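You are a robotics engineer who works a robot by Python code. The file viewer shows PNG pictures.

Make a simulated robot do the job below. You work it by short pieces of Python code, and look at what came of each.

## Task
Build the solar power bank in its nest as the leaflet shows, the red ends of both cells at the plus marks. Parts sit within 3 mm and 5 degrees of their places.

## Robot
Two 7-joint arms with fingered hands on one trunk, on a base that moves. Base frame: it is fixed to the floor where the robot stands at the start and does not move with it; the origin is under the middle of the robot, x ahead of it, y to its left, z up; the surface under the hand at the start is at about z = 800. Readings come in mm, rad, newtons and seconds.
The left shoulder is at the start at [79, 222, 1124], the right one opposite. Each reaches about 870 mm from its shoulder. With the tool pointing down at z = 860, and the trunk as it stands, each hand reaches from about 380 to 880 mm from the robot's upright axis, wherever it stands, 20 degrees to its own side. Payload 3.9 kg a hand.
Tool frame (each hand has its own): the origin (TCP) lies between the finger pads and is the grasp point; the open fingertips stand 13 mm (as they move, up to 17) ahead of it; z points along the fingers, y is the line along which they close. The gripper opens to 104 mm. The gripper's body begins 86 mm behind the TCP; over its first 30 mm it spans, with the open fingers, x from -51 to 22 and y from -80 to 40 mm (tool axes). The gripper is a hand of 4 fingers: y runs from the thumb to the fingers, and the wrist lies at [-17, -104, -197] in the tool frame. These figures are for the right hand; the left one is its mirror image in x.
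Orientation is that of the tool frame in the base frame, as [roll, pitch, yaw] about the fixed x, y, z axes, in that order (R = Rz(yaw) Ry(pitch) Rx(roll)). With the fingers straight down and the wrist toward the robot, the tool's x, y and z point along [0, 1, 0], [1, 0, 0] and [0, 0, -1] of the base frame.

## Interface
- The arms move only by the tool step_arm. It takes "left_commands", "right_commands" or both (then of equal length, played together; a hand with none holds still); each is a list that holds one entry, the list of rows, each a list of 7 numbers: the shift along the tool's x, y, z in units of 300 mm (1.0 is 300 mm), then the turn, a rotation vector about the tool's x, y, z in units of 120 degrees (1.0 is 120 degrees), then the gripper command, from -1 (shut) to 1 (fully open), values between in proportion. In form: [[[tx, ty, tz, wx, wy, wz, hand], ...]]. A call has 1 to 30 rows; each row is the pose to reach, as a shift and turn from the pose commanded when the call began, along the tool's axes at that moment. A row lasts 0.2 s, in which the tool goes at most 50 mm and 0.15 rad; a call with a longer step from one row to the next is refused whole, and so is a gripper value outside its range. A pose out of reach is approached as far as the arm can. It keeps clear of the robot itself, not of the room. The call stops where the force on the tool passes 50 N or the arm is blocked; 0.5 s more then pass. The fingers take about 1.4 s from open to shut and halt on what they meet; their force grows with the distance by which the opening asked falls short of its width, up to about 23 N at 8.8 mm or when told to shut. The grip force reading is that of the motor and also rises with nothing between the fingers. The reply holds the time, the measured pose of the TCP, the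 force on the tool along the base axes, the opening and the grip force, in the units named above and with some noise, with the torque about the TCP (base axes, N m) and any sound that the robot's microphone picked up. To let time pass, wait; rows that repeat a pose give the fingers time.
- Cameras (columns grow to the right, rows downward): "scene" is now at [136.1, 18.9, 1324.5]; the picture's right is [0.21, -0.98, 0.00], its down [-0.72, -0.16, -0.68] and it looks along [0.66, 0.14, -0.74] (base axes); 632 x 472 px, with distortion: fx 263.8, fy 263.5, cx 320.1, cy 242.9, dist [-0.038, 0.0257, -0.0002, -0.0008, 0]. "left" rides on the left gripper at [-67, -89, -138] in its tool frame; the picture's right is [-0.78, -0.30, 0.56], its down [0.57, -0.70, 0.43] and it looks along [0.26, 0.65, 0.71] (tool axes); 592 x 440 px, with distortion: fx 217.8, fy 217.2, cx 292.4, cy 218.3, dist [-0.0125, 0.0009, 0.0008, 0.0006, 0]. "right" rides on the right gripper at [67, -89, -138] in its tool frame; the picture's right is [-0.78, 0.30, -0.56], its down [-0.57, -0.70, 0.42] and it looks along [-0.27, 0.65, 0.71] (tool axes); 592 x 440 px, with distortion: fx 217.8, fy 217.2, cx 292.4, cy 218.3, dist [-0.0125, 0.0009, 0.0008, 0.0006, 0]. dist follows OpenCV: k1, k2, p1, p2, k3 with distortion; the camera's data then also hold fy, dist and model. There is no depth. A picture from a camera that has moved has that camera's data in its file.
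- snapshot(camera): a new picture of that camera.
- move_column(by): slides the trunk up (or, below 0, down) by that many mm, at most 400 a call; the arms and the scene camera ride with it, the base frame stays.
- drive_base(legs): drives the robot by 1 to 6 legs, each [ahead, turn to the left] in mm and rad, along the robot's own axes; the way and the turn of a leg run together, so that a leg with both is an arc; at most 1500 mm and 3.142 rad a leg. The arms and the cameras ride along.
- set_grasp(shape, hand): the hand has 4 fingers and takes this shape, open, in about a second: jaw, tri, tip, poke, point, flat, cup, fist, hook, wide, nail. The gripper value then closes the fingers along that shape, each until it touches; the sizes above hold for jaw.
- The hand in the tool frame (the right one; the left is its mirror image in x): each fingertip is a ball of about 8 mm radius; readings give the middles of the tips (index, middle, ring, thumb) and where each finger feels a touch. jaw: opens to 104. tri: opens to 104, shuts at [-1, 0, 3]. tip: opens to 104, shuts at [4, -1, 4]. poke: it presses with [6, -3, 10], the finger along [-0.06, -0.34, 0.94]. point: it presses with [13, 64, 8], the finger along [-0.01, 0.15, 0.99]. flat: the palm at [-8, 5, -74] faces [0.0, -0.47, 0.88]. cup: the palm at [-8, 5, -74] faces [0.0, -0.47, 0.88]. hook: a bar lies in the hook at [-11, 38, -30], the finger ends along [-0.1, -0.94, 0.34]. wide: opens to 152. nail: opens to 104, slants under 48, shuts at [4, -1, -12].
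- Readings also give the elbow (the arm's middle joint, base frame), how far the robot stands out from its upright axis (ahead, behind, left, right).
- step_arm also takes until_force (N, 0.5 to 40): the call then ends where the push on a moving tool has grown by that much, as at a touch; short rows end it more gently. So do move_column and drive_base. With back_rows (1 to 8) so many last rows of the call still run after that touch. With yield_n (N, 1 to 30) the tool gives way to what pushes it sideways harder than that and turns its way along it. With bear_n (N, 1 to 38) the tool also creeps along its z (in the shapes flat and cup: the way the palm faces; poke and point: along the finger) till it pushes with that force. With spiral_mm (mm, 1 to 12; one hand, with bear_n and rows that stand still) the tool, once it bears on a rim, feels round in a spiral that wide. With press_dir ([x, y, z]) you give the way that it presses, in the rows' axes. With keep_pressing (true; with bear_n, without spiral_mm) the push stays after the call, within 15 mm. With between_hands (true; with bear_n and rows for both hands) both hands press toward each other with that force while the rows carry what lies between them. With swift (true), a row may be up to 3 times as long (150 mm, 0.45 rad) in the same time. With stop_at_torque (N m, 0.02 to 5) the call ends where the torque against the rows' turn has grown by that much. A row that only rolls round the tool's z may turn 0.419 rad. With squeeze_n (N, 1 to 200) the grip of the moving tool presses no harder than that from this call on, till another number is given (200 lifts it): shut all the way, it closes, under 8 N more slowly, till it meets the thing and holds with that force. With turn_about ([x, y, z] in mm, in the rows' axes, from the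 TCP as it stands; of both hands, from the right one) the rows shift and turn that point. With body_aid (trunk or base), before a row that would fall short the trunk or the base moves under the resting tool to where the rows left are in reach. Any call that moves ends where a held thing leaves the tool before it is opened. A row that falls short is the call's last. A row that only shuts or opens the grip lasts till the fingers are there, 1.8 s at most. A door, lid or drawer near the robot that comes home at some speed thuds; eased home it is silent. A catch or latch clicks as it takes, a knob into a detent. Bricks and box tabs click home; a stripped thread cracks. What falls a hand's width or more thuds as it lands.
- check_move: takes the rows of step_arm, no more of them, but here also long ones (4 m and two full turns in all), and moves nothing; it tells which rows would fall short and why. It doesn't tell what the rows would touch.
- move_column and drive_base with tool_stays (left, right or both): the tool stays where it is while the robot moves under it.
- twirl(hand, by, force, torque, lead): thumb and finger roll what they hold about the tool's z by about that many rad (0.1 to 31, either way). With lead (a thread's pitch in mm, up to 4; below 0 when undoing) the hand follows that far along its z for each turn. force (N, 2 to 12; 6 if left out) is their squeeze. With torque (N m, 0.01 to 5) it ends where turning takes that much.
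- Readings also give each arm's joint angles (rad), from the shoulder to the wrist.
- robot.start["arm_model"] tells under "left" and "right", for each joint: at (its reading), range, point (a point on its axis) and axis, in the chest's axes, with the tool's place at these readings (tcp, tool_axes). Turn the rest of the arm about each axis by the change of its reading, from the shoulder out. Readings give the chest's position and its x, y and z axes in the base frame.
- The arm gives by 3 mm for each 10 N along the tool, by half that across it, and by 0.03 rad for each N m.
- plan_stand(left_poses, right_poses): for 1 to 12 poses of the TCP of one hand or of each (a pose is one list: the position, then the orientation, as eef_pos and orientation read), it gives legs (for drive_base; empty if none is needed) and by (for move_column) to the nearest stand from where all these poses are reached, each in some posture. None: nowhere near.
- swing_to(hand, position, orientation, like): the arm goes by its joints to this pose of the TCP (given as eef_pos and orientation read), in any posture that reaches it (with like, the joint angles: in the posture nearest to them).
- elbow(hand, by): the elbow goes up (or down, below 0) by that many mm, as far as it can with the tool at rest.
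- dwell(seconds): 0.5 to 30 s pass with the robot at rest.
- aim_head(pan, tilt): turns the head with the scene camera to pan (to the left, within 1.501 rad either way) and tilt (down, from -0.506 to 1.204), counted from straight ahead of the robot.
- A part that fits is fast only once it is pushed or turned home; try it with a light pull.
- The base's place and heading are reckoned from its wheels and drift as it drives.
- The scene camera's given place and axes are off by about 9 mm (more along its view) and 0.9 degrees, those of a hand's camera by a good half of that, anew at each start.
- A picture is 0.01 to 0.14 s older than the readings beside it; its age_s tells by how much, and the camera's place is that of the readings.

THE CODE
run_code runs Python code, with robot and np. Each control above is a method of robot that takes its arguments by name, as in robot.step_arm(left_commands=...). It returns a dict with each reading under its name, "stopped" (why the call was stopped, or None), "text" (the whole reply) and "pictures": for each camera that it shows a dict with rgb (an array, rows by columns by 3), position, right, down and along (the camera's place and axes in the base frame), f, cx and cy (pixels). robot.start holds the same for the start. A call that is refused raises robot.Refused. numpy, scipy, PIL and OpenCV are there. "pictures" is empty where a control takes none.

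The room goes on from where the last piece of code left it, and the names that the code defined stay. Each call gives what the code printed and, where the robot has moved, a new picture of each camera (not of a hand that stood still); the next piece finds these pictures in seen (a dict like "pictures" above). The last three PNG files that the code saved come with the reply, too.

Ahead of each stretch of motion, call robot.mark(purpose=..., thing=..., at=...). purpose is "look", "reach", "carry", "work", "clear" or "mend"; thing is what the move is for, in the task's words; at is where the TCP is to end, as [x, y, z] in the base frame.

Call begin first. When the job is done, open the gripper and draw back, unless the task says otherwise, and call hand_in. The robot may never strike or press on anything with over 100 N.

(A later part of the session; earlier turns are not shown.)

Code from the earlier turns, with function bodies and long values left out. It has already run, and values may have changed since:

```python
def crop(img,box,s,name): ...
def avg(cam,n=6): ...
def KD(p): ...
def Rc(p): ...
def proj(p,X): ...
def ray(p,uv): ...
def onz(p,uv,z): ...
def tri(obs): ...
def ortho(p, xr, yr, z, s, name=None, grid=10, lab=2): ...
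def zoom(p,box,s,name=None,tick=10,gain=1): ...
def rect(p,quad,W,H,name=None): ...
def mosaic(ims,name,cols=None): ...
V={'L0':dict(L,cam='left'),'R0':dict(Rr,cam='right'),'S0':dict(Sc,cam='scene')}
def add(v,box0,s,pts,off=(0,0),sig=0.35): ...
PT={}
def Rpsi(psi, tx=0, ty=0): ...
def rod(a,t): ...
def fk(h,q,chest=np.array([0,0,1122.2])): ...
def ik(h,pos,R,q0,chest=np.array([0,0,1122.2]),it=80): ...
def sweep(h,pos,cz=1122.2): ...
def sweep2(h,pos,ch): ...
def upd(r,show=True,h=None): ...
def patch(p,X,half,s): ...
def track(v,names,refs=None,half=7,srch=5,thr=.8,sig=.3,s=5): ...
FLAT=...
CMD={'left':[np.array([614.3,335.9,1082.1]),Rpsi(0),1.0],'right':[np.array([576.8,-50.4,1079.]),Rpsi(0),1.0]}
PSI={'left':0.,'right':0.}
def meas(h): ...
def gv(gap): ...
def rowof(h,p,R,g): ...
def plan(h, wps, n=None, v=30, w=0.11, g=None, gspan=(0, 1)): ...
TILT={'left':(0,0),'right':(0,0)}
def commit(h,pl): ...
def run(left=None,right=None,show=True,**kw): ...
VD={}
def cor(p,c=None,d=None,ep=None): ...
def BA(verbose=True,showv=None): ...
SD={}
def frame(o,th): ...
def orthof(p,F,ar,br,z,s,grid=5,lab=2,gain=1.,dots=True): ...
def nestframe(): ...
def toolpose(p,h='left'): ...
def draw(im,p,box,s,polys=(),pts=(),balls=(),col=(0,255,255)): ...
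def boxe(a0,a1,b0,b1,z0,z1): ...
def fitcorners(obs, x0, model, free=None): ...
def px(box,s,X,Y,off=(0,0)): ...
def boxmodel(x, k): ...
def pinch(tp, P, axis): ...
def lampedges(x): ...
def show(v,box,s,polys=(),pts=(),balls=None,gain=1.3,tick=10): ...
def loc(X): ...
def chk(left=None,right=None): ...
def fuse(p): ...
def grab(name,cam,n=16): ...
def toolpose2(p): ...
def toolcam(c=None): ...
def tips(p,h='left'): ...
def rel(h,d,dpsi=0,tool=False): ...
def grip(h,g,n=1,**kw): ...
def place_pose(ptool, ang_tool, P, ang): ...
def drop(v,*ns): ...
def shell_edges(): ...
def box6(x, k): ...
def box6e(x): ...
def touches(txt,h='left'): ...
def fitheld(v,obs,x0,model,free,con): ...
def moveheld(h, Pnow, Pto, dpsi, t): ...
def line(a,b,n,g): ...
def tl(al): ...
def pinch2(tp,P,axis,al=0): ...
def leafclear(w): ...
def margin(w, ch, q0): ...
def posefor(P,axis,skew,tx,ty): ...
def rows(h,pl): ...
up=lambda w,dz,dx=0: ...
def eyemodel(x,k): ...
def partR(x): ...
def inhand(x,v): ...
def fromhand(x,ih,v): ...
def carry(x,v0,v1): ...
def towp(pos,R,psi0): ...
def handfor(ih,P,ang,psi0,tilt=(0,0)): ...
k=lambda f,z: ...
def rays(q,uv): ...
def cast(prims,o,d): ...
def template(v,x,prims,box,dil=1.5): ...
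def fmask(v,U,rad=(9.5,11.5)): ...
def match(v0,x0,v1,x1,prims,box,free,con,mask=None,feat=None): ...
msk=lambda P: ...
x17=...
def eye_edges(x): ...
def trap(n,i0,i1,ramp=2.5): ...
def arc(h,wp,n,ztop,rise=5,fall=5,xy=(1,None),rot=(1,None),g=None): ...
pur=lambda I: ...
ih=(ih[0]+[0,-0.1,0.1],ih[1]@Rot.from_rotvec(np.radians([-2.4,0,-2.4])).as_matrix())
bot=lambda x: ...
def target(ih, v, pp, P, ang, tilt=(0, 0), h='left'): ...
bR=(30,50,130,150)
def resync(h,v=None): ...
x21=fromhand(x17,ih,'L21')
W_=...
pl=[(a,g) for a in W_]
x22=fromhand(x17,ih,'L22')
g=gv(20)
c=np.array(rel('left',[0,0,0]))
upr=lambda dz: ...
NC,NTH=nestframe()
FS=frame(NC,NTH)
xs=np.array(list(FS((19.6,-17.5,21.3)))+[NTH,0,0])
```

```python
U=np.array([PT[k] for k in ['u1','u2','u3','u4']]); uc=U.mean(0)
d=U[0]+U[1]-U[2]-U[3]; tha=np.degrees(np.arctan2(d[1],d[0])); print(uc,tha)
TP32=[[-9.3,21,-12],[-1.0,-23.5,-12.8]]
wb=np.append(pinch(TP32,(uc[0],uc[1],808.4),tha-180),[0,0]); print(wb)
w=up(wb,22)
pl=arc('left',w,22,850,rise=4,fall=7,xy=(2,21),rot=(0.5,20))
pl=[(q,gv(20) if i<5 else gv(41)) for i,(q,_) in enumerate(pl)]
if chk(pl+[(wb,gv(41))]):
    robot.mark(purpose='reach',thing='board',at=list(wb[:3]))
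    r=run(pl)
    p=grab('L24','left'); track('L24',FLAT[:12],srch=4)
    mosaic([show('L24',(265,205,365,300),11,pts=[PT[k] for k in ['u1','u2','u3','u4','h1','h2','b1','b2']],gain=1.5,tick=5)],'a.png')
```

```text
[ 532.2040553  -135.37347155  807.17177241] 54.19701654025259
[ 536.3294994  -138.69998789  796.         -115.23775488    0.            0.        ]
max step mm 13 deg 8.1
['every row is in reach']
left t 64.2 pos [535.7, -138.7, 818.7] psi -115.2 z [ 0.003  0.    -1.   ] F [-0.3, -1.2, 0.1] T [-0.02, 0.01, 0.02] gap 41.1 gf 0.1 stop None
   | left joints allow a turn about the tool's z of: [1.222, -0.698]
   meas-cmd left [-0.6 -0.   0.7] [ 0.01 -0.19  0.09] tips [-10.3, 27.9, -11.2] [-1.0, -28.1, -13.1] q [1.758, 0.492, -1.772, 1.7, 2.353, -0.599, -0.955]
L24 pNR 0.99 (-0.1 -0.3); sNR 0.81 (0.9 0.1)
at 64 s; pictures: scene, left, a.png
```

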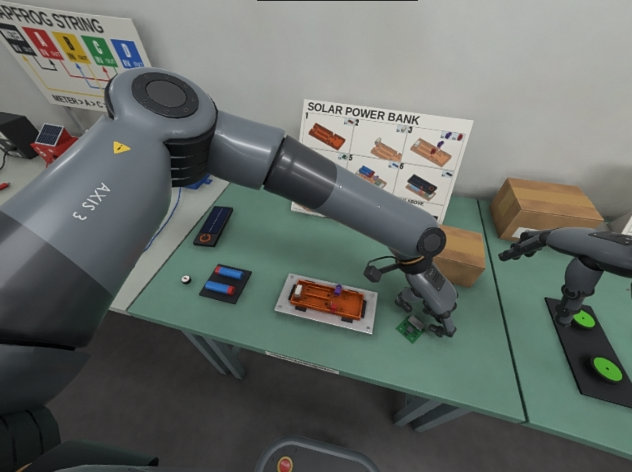

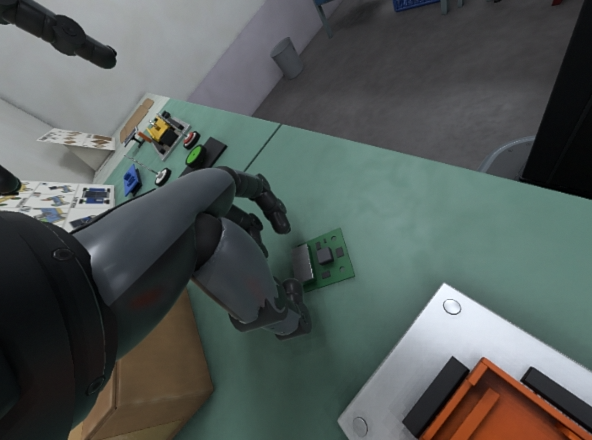

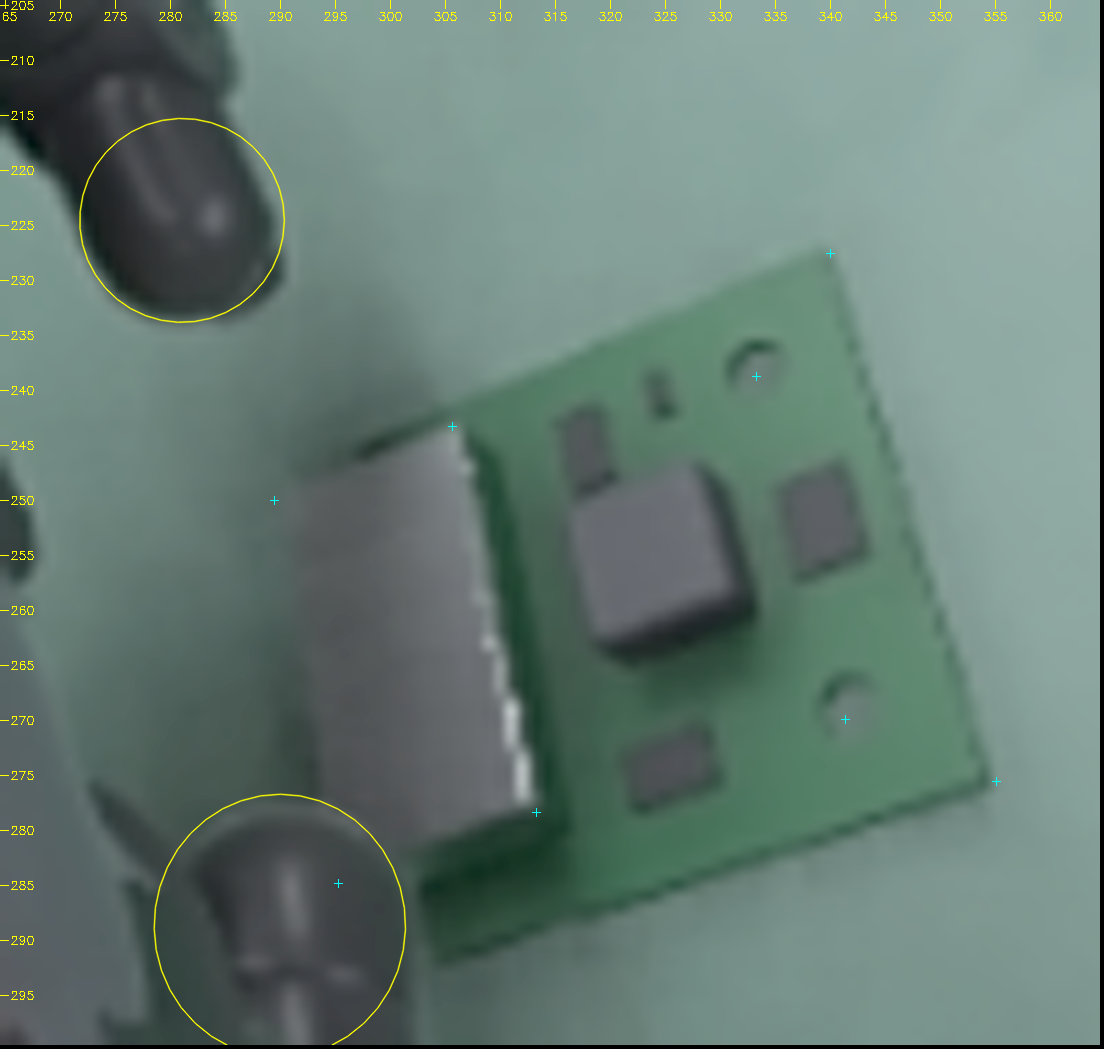

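```python
b24=(265,205)
add('L24',b24,11,dict(h2=(756,367),h1=(848,703),b2=(829,246),b1=(991,778),u4=(459,424),u1=(535,806),u3=(292,484)))
mosaic([show('L24',(330,275,592,440),5,shell_edges(),balls=[],tick=20)],'a.png')
nm=BA(showv=['L24','L12']); NC,NTH=nestframe(); FS=frame(NC,NTH)
for n in ['u1','u2','u3','u4','b1','b2','h1','h2']: print(n,np.round(PT[n],1),np.round(SD[n],1))
hm=(PT['h1']+PT['h2'])/2; d=PT['b1']-PT['b2']+PT['h1']-PT['h2']+PT['u1']-PT['u4']; tha=np.degrees(np.arctan2(d[1],d[0])); print(tha)
FB=frame((hm[0],hm[1],801.8),tha)
mosaic([orthof(V['L24'],FB,(-26,26),(-44,12),0,12,gain=1.3),orthof(V['L24'],FB,(-26,26),(-44,12),6.3,12,gain=1.3)],'b.png')
grab('R7','right',16); grab('S7','scene',8)
```

```text
code17:7: RuntimeWarning: invalid value encountered in cast
  U=f(np.array(P_,float)); cv2.polylines(im,[np.round(U*16).astype(np.int32)],False,col,1,cv2.LINE_AA,4)
left [ 0.53 -1.04 -6.03] [-0.    0.39 -0.69] sd [0.4  0.35 0.47] [0.06 0.05 0.05]
right [-0.15  2.59  1.85] [ 0.09 -0.21 -0.51] sd [0.9  0.77 0.88] [0.1  0.13 0.08]
scene [ 3.67 -5.11  5.06] [-0.58  0.73 -0.14] sd [1.5  1.63 0.97] [0.15 0.13 0.09]
L24 rms 0.41 d [-0.   0.1 -0. ] [ 0.01 -0.01  0.04] {'sNR': [0.1, -1.7]}
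L12 rms 0.25 d [-0.5  0.2  0. ] [-0.04  0.03  0.02] {'u3': [0.9, -0.4]}
u1 [ 534.5 -117.4  806.7] [0.4 0.7 1.2]
u2 [ 548.2 -127.   807.6] [0.8 1.1 1.3]
u3 [ 527.9 -151.9  809.1] [0.5 1.  1.2]
u4 [ 515.5 -142.8  807.5] [0.4 0.8 1.1]
b1 [513.4 -94.  800.1] [0.4 0.5 1.1]
b2 [ 487.2 -129.   799.9] [0.4 0.7 1. ]
h1 [ 515.3 -104.8  801.4] [0.4 0.6 1.1]
h2 [ 498.5 -127.1  801.3] [0.4 0.7 1.1]
53.12443430339472
at 64 s; pictures: a.png, b.png
```

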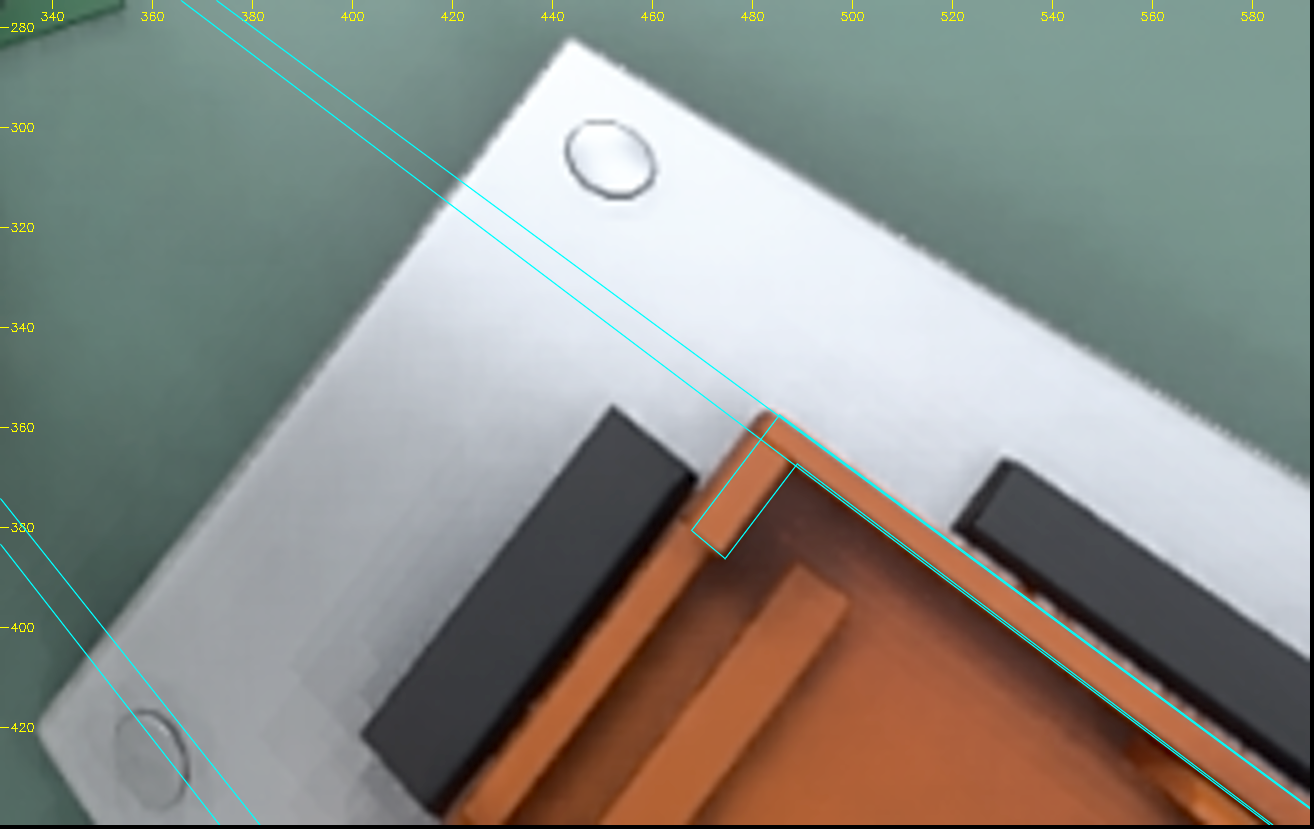

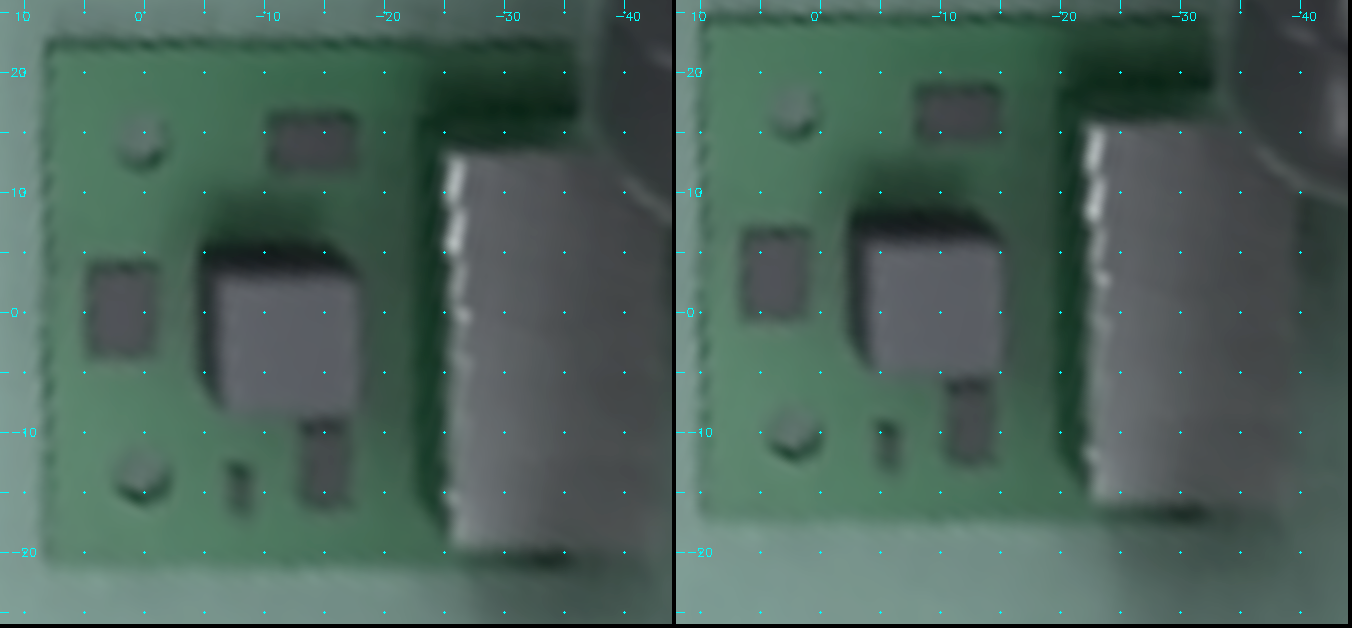

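```python
add('L24',(330,275),5,dict(pNR=(571,36),pFR=(35,727),sNR=(611,160),sFR=(151,759),shNR=(777,414)))
nm=BA(False); NC,NTH=nestframe(); FS=frame(NC,NTH)
hm=(PT['h1']+PT['h2'])/2; xb=np.array([hm[0],hm[1],801.5,53.3,0,0]); print(hm)
t,R=toolpose2(V['L24']); bc=xb[:3]+partR(xb)@[0,-30.7,6.4]; print(bc,R.T@(bc-t))
mid32=np.array([-5.1,-0.8,-12.4]); dxy=(bc-(t+R@mid32))[:2]; dpsi=(53.3-180+10.3)-np.degrees(np.arctan2(R[1,1],R[0,1])); print(dxy,dpsi)
w1=np.array(rel('left',[dxy[0],dxy[1],803-t[2]],dpsi)); w2=up(w1,-8.5)
robot.mark(purpose='reach',thing='board',at=list(w2[:3]))
g=gv(37.5); c=np.array(rel('left',[0,0,0]))
r=run(line(c,w1,3,g)+line(w1,w2,5,g),until_force=1.6)
print(r['left_fingertips'])
```

```text
[ 507.14937247 -116.26050045  800.80296374]
[ 531.76388475 -134.60759246  807.9       ] [-6.30733961 -1.78414961 10.08119189]
[-0.59582049  1.4083396 ] -1.2588934843777508
left t 66.3 pos [535.5, -136.7, 798.2] psi -116.2 z [ 0.002 -0.    -1.   ] F [0.3, -0.4, 0.7] T [0.0, -0.02, -0.01] gap 36.9 gf 0.0 stop stopped in row 8 (left hand): the force on the tool changed by as much as was asked; the commanded pose now lies on the row's line, as far along as the tool got
   | left_touch: [-, -, -, [-6.0, -21.7, -3.1]] | left joints allow a turn about the tool's z of: [1.222, -0.698] | stopped in row 8 (left hand): the force on the tool changed by as much as was asked; the commanded pose now lies on the row's line, as far along as the tool got
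   meas-cmd left [0. 0. 0.] [-0.02 -0.12  0.26] tips [-10.3, 26.2, -12.3] [-1.0, -26.6, -13.7] q [1.709, 0.469, -1.775, 1.672, 2.325, -0.6, -0.983]
[[-10.3, 26.2, -12.3], [10.9, -2.9, -46.6], [30.0, -6.5, -54.0], [-1.0, -26.6, -13.7]]
at 66 s; pictures: scene, left
```

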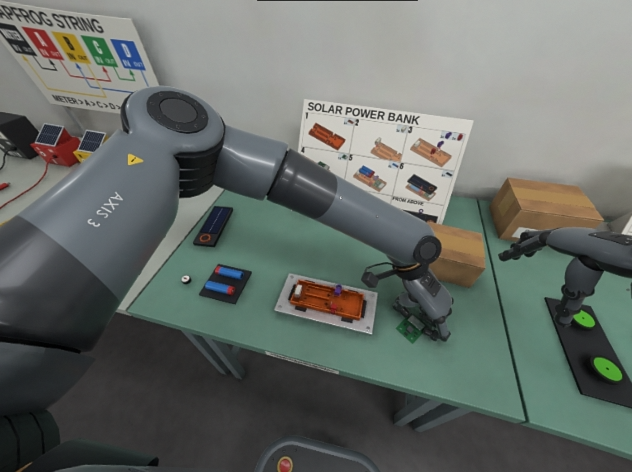

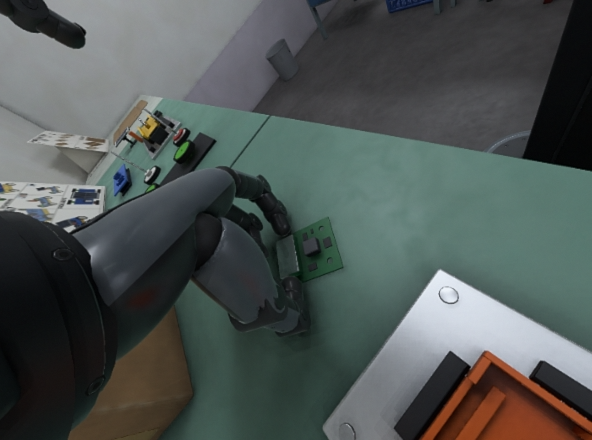

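```python
r=grip('left',-1,squeeze_n=9,bear_n=2)
p=grab('L25','left'); track('L25',['pNR','pFR','sNR','shNR'],refs=['L24'],srch=3); nm=BA(False)
def board_edges(x):
    Rp=partR(x); th=np.linspace(0,2*np.pi,17)
    E=boxe(-22,22,-37,8.3,-1.6,0)[:1]+boxe(-16,16,-39.5,-22.5,0,6.4)+[np.c_[s_*14+2.2*np.cos(th),2.2*np.sin(th),0*th] for s_ in(-1,1)]
    return [x[:3]+np.array(e_)@Rp.T for e_ in E]
mosaic([show('L25',(260,205,350,300),11,board_edges(xb),gain=1.5,tick=5)],'a.png')
```

```text
left t 67.8 pos [535.6, -137.0, 797.6] psi -116.2 z [ 0.002 -0.001 -1.   ] F [0.5, 0.6, 3.0] T [0.02, 0.03, 0.02] gap 28.0 gf 9.5 stop None
   | left_touch: [[-6.6, 14.7, -9.5], -, -, [-1.7, -15.9, -9.5]] | left joints allow a turn about the tool's z of: [1.222, -0.698]
   meas-cmd left [0. 0. 0.] [-0.08 -0.09  0.26] tips [-8.4, 19.9, -12.1] [0.2, -22.2, -13.5] q [1.709, 0.471, -1.775, 1.676, 2.321, -0.599, -0.983]
L25 pNR 1.00 (0.6 0.3); sNR 0.96 (-0.1 -0.1); shNR 1.00 (0.2 -0.1)
at 68 s; pictures: scene, left, a.png
```

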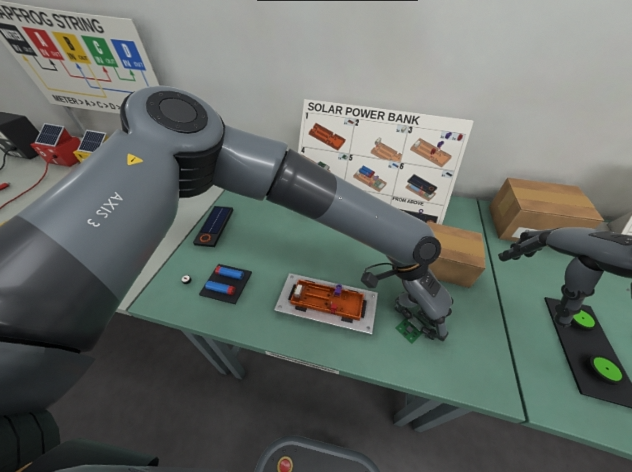

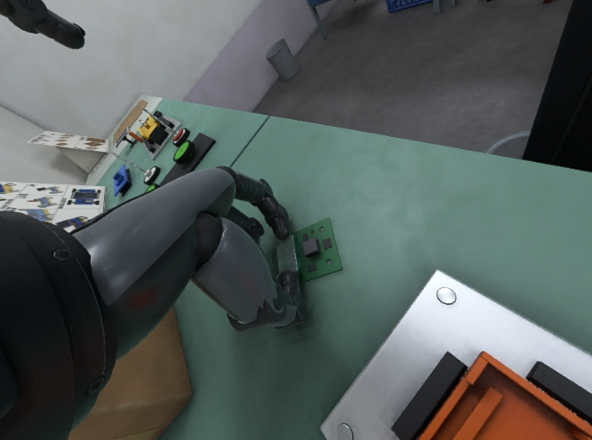

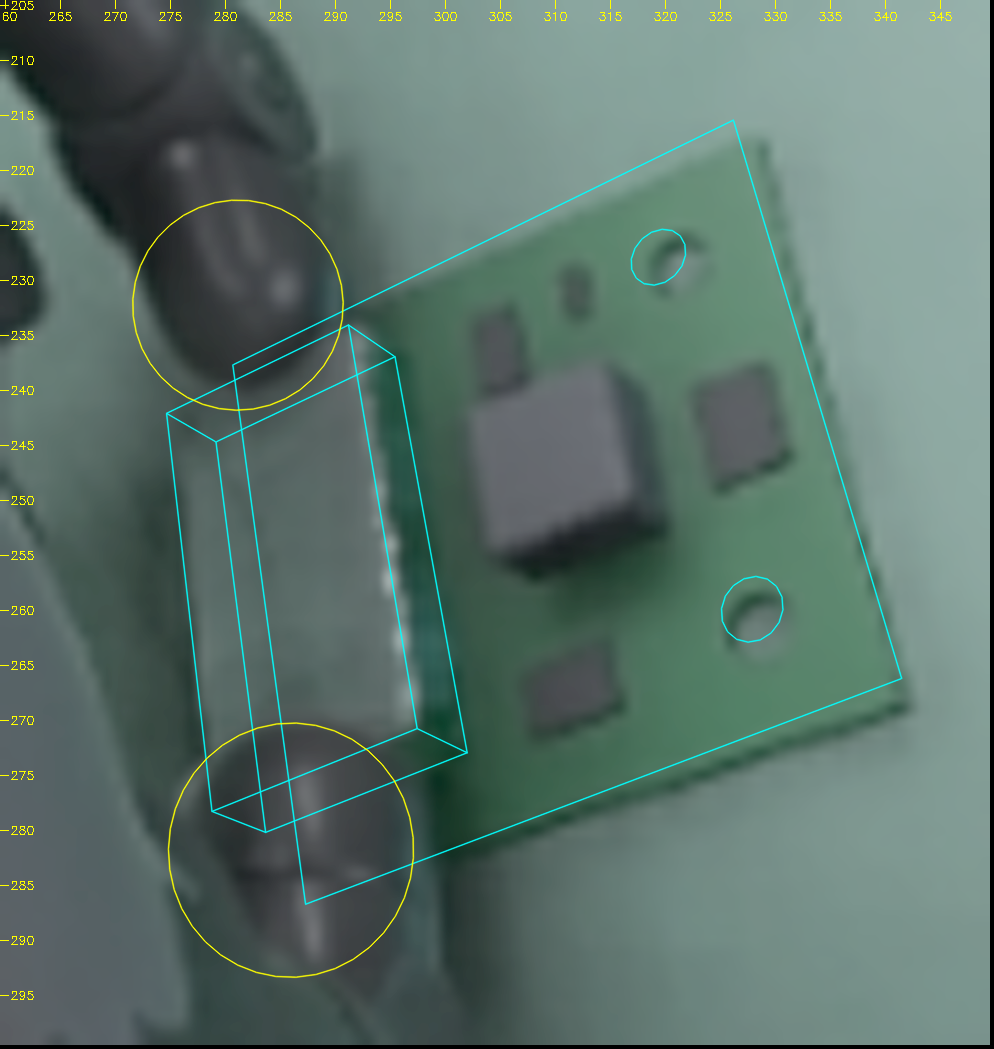

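```python
b25=(260,205)
def bmodel(x,k): return x[:3]+partR(x)@np.array(k,float)
ob=[('L25',px(b25,11,683,264),(-14,0,0)),('L25',px(b25,11,760,627),(14,0,0)),('L25',px(b25,11,762,139),(-21.6,8.2,0)),('L25',px(b25,11,909,703),(22,8.2,0))]
x25=fitcorners(ob,xb,bmodel,[0,1,3])
robot.mark(purpose='carry',thing='board',at=list(FS((0,-65,10))))
c=np.array(rel('left',[0,0,0])); g=CMD['left'][2]
r=run([(up(c,z),g) for z in (3,9,15)])
p=grab('L26','left'); track('L26',['pNR','pFR','sNR','shNR'],refs=['L24'],srch=3); nm=BA(False)
x26=carry(x25,'L25','L26')
mosaic([show('L26',(260,205,350,300),11,board_edges(x26),gain=1.5,tick=5,balls=[])],'a.png')
```

```text
fit [ 507.27 -114.54  801.5    50.94    0.      0.  ] res [-0.2  0.1  0.2  0.  -0.  -0.5 -0.1  0.2]
left t 68.9 pos [535.4, -136.4, 810.5] psi -116.2 z [ 0.002 -0.001 -1.   ] F [0.0, -0.2, -0.3] T [0.02, 0.0, -0.01] gap 26.5 gf 8.8 stop None
   | left_touch: [[-5.1, 14.9, -7.5], -, -, [-2.7, -17.4, -5.7]] | left joints allow a turn about the tool's z of: [1.222, -0.698]
   meas-cmd left [-0.2  0.6 -2.1] [-0.08 -0.09  0.26] tips [-8.4, 19.9, -12.1] [0.2, -22.2, -13.5] q [1.728, 0.49, -1.759, 1.695, 2.323, -0.613, -0.963]
L26 pNR 1.00 (0.2 0.6); sNR 0.97 (-0.4 0.3); shNR 1.00 (-0.2 0.4)
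at 69 s; pictures: scene, left, a.png
```

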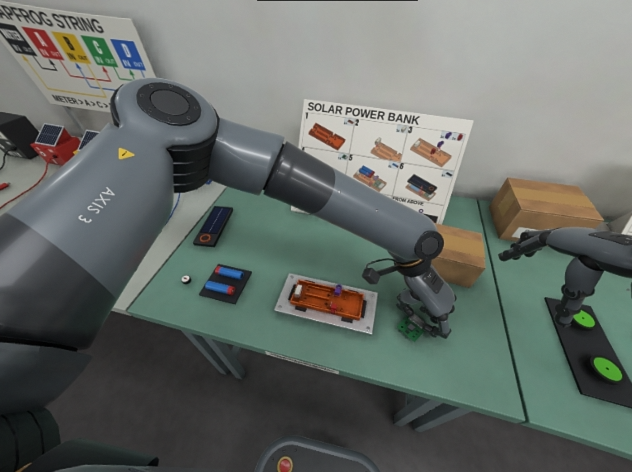

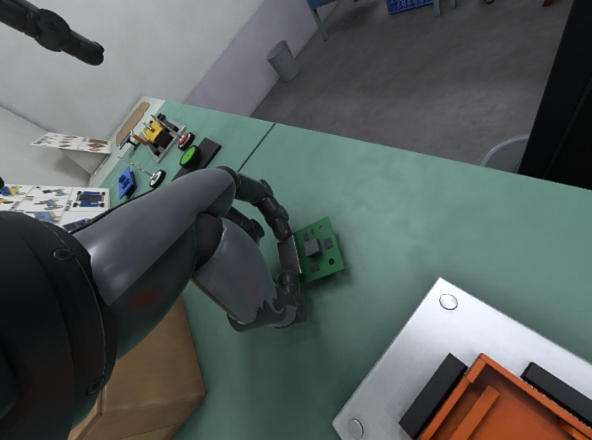

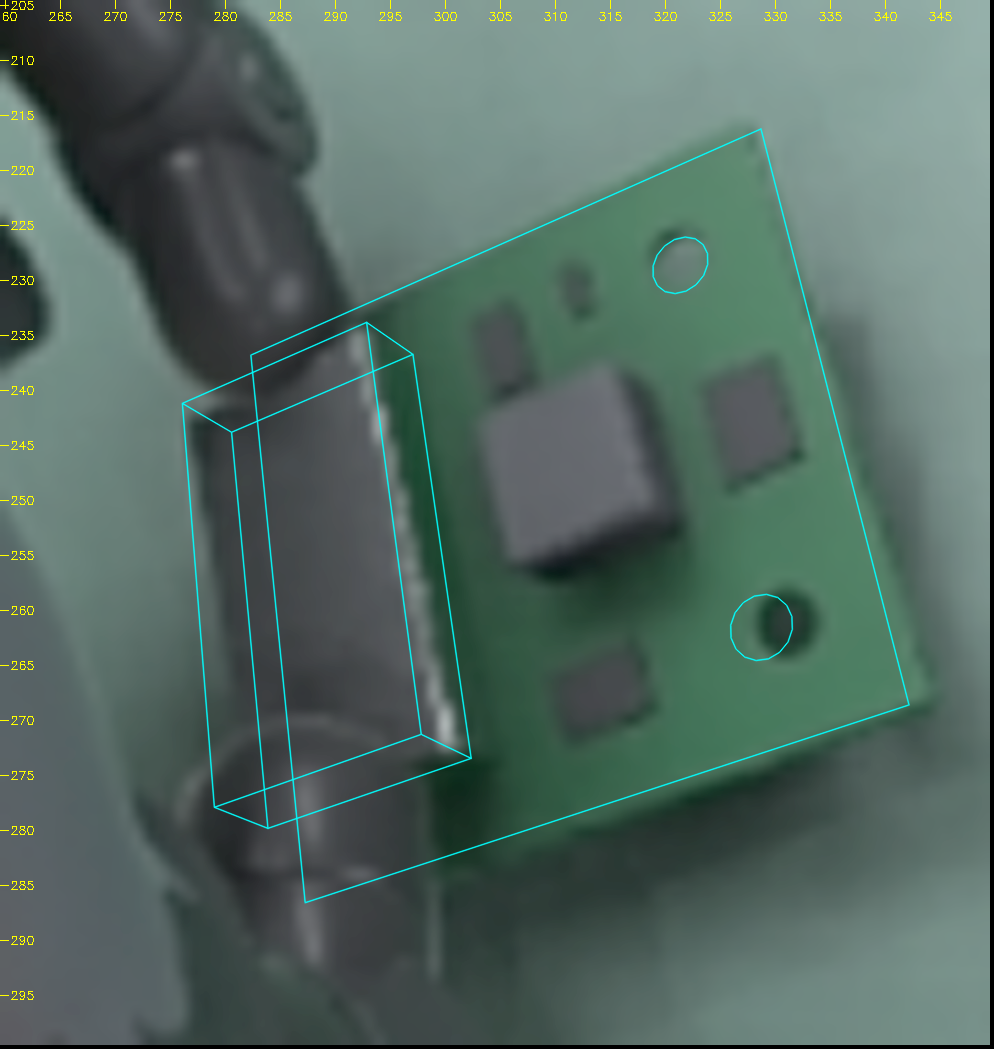

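```python
r=upd(robot.dwell(seconds=1.0),h='left'); print(r['left_fingertips'])
p=grab('L27','left'); track('L27',['pNR','pFR','sNR','shNR'],refs=['L26'],srch=3); nm=BA(False)
mosaic([show('L27',(260,205,350,300),11,board_edges(x26),gain=1.5,tick=5,balls=[])],'a.png')
grab('R8','right',16); mosaic([zoom(V['R8'],(85,170,185,260),10,gain=1.6)],'b.png')
```

```text
left t 69.9 pos [535.5, -136.2, 810.3] psi -116.2 z [ 0.002 -0.001 -1.   ] F [-0.8, -0.2, 0.3] T [-0.03, -0.04, 0.04] gap 26.5 gf 9.1 stop None
   | left_mean force: [0.12, -0.15, -0.27] | left_touch: [[-5.4, 15.0, -7.8], -, -, [-3.1, -16.4, -6.2]] | right_mean force: [-0.03, 0.01, 0.12]
[[-8.4, 19.9, -12.1], [11.5, -1.7, -57.1], [29.3, -4.2, -64.8], [0.2, -22.2, -13.5]]
L27 pNR 1.00 (0.2 0.5); sNR 0.97 (-0.3 0.3); shNR 1.00 (-0.1 0.3)
at 70 s; pictures: scene, a.png, b.png
```

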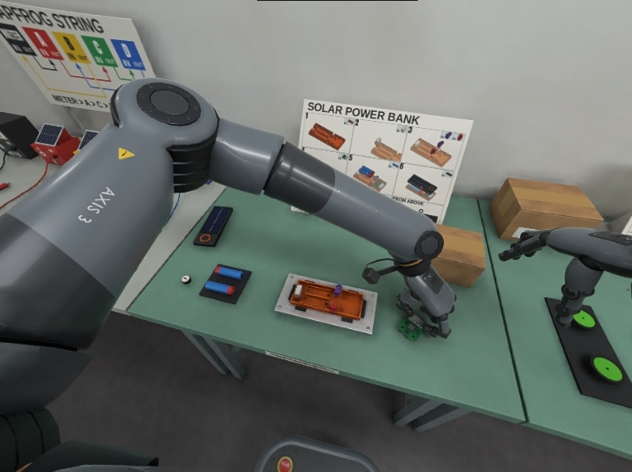

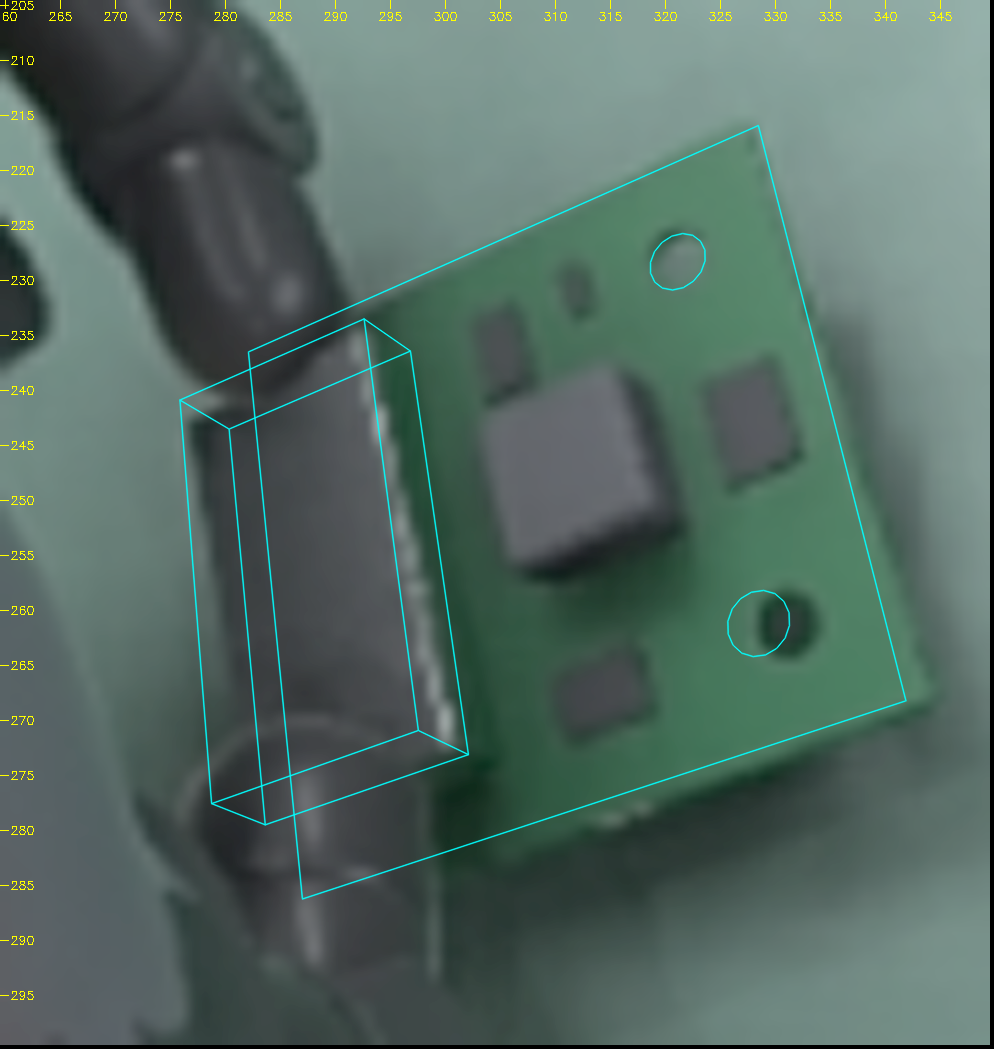

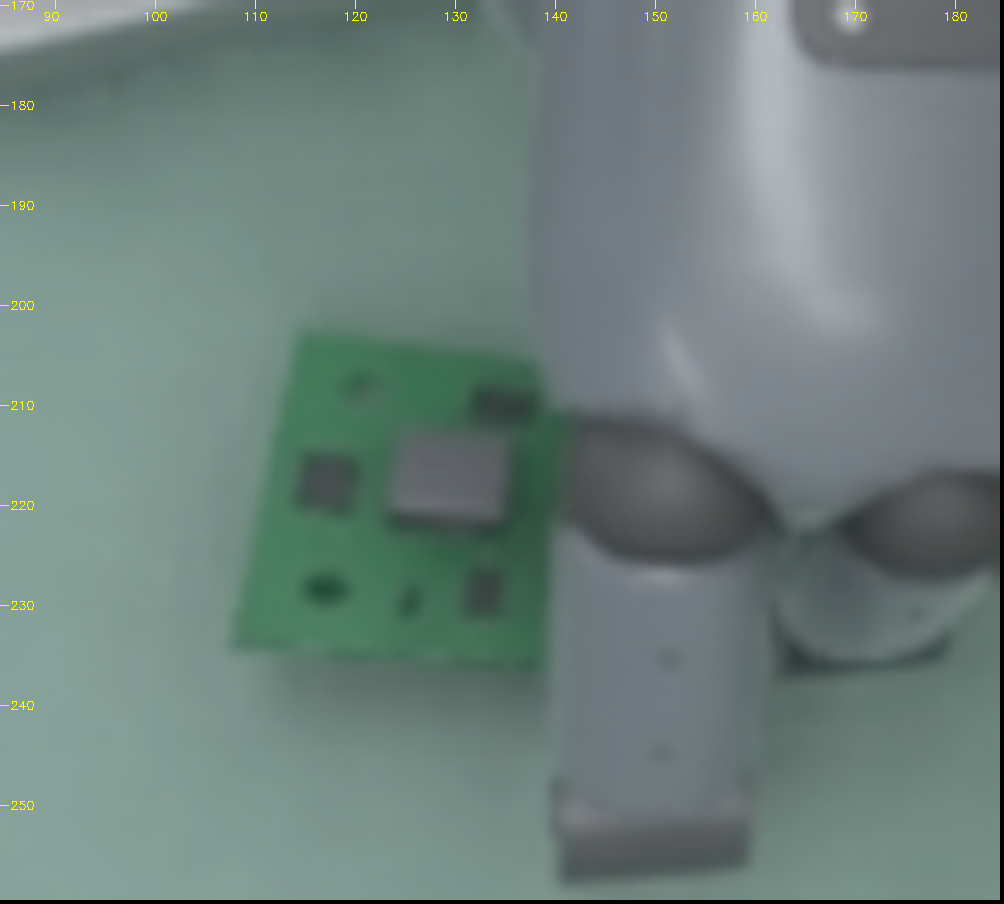

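```python
VD['R8']=VD['R3'].copy() if np.allclose(V['R8']['position'],V['R3']['position'],atol=.01) else V['R3']['position']-V['R8']['position']
for k in ['R7','R8']:
    for a in ['position','right','down','along']: V[k][a]=V['R3'][a]
    VD[k]=VD['R3'].copy()
r8=(85,170)
ob=[('L27',px(b25,11,676,258),(-14,0,0)),('L27',px(b25,11,787,624),(14,0,0)),('L27',px(b25,11,754,127),(-21.6,8.2,0)),('L27',px(b25,11,936,690),(22,8.2,0)),('L27',px(b25,11,361,326),(-16,-22.5,6.4)),('L27',px(b25,11,457,750),(16,-22.5,6.4)),('L27',px(b25,11,187,415),(-16,-39,6.4)),
    ('R8',px(r8,10,361,391),(14,0,0)),('R8',px(r8,10,326,589),(-14,0,0)),('R8',px(r8,10,298,325),(22,8.2,0)),('R8',px(r8,10,231,649),(-21.6,8.2,0))]
x27=fitcorners(ob,x26,bmodel)
ih=inhand(x27,'L27'); print('block ends in tool',[np.round(ih[0]+ih[1]@np.array(k),1) for k in [(-16,-30.7,6.4),(16,-30.7,6.4)]])
mosaic([zoom(V['L6'],(402,184,424,208),24,tick=5),zoom(V['L6'],(421,216,445,240),24,tick=5),zoom(V['L2'],(462,128,484,150),24,tick=5),zoom(V['L2'],(492,139,514,161),24,tick=5)],'a.png',2)
mosaic([zoom(V['L23'],(292,280,322,304),20,tick=5,gain=2),zoom(V['L15'],(290,240,312,260),24,tick=5,gain=1.5),zoom(V['L10'],(300,72,335,104),18,tick=5,gain=1.3),zoom(V['R6'],(60,112,104,132),14,tick=5,gain=1.3)],'b.png',2)
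```

```text
fit [ 506.16 -115.44  813.24   53.15   -0.6     4.32] res [ 0.2  0.1 -0.  -0.3 -0.2 -0.3  0.3  0.4  0.4  0.3 -0.2 -0.5 -0.1 -0.1  0.6 -0.2  0.6  0.2 -0.5  0.2 -0.  -0.4]
block ends in tool [array([ -8.7,  13.8, -10.4]), array([ -2.8, -17.6,  -8. ])]
at 70 s; pictures: a.png, b.png
```

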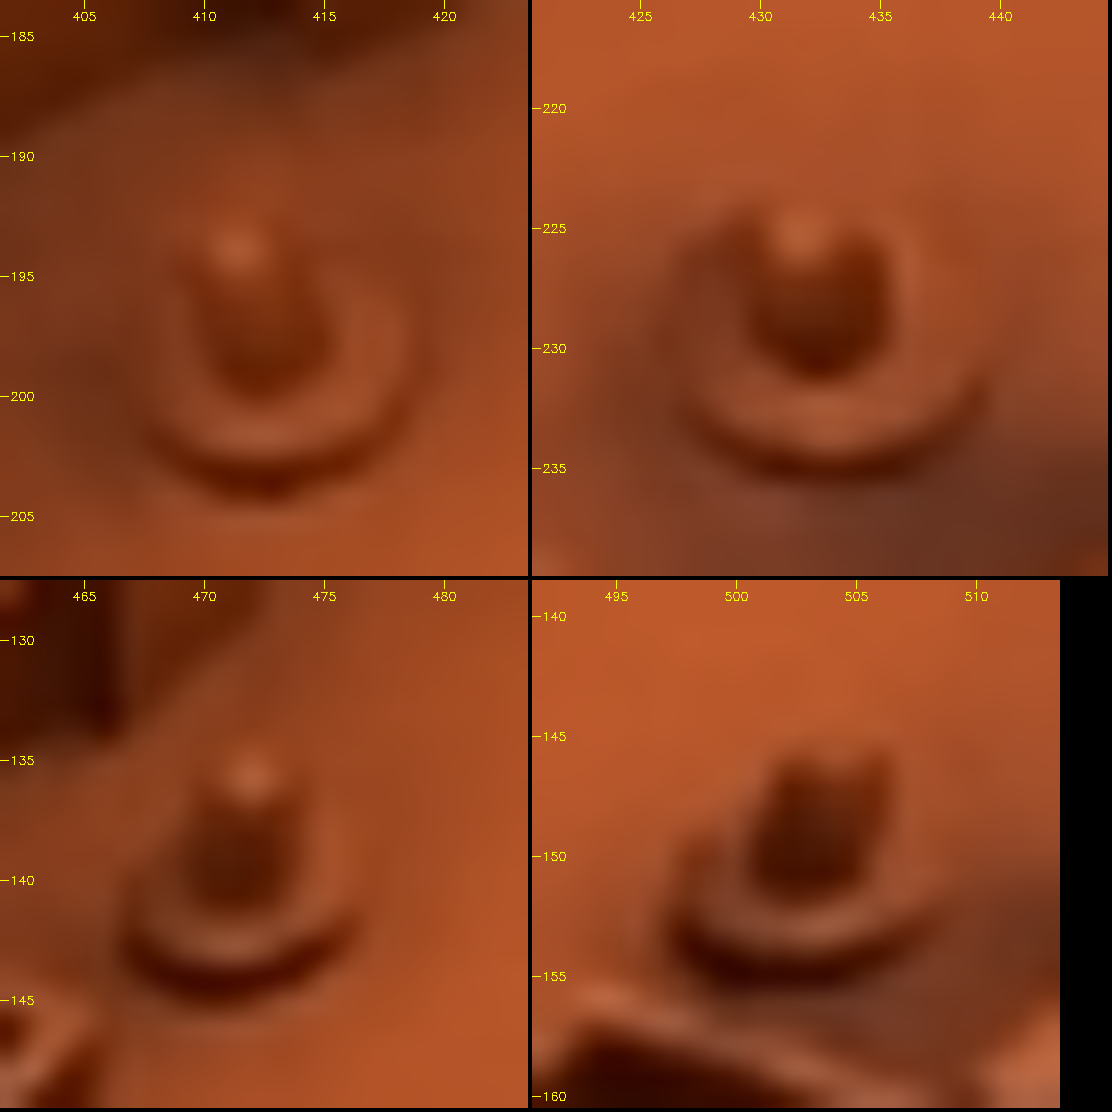

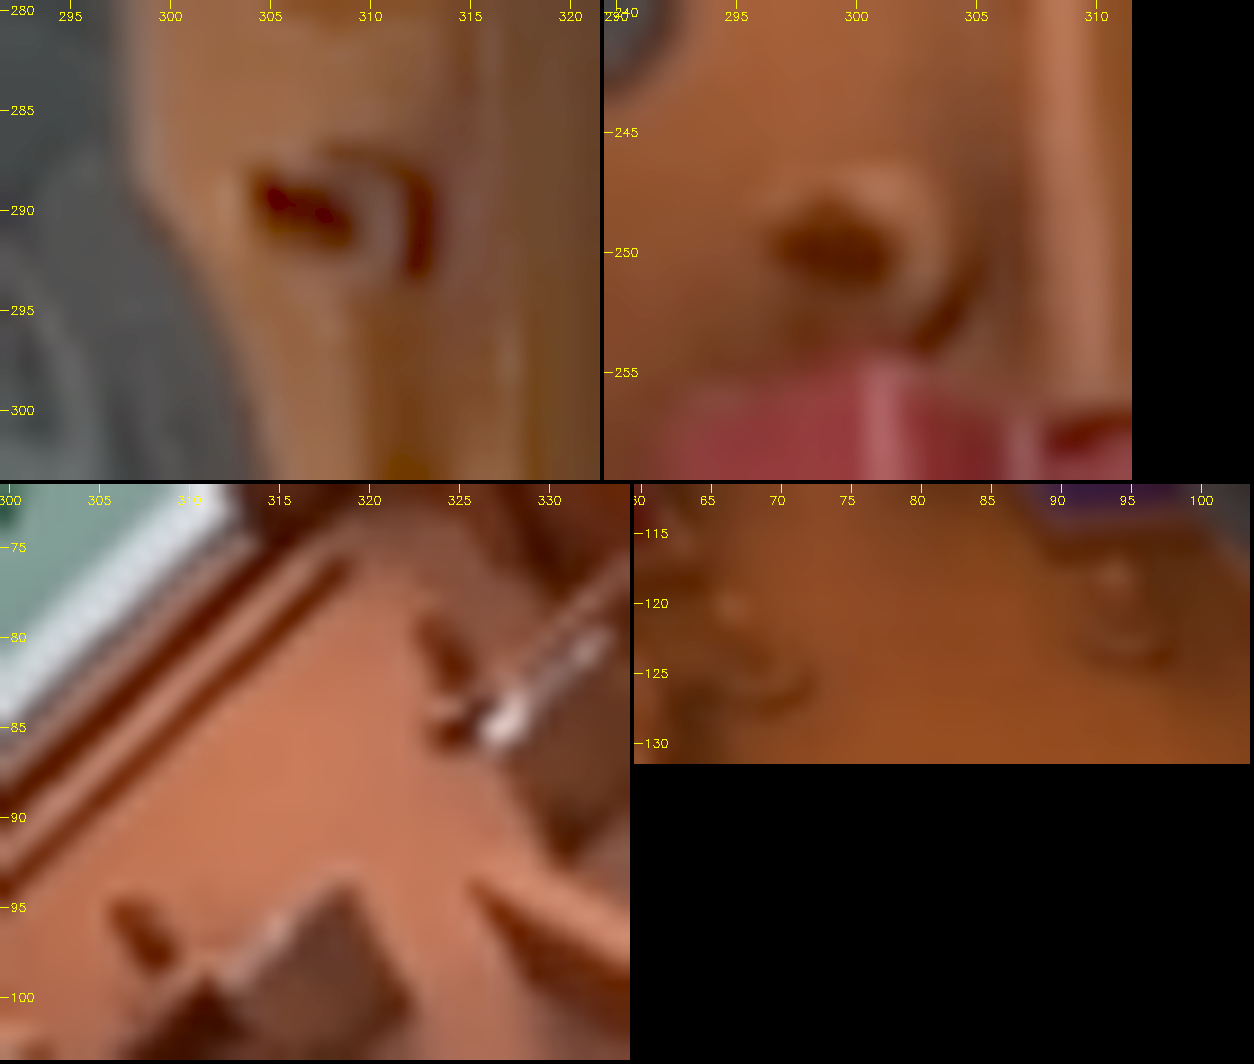

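```python
track('R6',FLAT[:8],refs=['R3','R2'],srch=3)
for a in ['position','right','down','along']: V['R6'][a]=V['R3'][a]
VD['R6']=VD['R3'].copy(); drop('R6',*FLAT)
def T3(l):
    X,e_=tri([(cor(V[v]),uv) for v,uv in l]); print(np.round(loc(X),2),[a.tolist() for a in e_]); return loc(X)
T3([('L6',px((402,184),24,266,342)),('L2',px((462,128),24,240,866,(0,580))),('L23',px((292,280),20,322,215))])
T3([('L6',px((421,216),24,821,328,(532,0))),('L2',px((492,139),24,805,866,(532,580))),('L15',px((290,240),24,850,250,(604,0)))])
T3([('L6',px((402,184),24,238,245)),('L2',px((462,128),24,252,775,(0,580))),('L23',px((292,280),20,235,195)),('L10',px((300,72),18,120,905,(0,484))),('R6',px((60,112),14,1115,575,(634,484)))])
T3([('L6',px((421,216),24,803,238,(532,0))),('L2',px((492,139),24,835,755,(532,580))),('L15',px((290,240),24,765,215,(604,0))),('L10',px((300,72),18,428,622,(0,484))),('R6',px((60,112),14,730,605,(634,484)))])
mosaic([orthof(V['L18'],FS,(-32,32),(-82,-50),14.6,14,gain=1.9),orthof(V['L6'],FS,(-32,32),(-82,-50),14.6,14,gain=1.3),orthof(V['L2'],FS,(-32,32),(-82,-50),14.6,14,gain=1.3)],'a.png')
```

```text
R6 pFR 0.99 (-1.0 -0.9); pNR 0.99 (-1.6 -1.2); sFR 0.92 (-0.3 0.6); sNR 0.88 (0.0 -0.6)
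[ 14.62 -34.79   6.53] [[-0.3, -0.4], [-0.2, 0.4], [-0.3, 0.5]]
[-13.82 -34.68   6.4 ] [[-0.1, -0.4], [0.3, -0.1], [0.2, 0.2]]
[ 14.66 -34.87  11.88] [[-0.2, -0.2], [-0.4, 0.4], [0.1, 0.3], [0.2, -0.5], [0.3, 0.1]]
[-13.42 -34.64  11.77] [[-0.5, -0.3], [-0.6, 0.5], [0.3, -0.1], [0.1, -0.6], [0.5, 0.4]]
at 70 s; pictures: a.png
```

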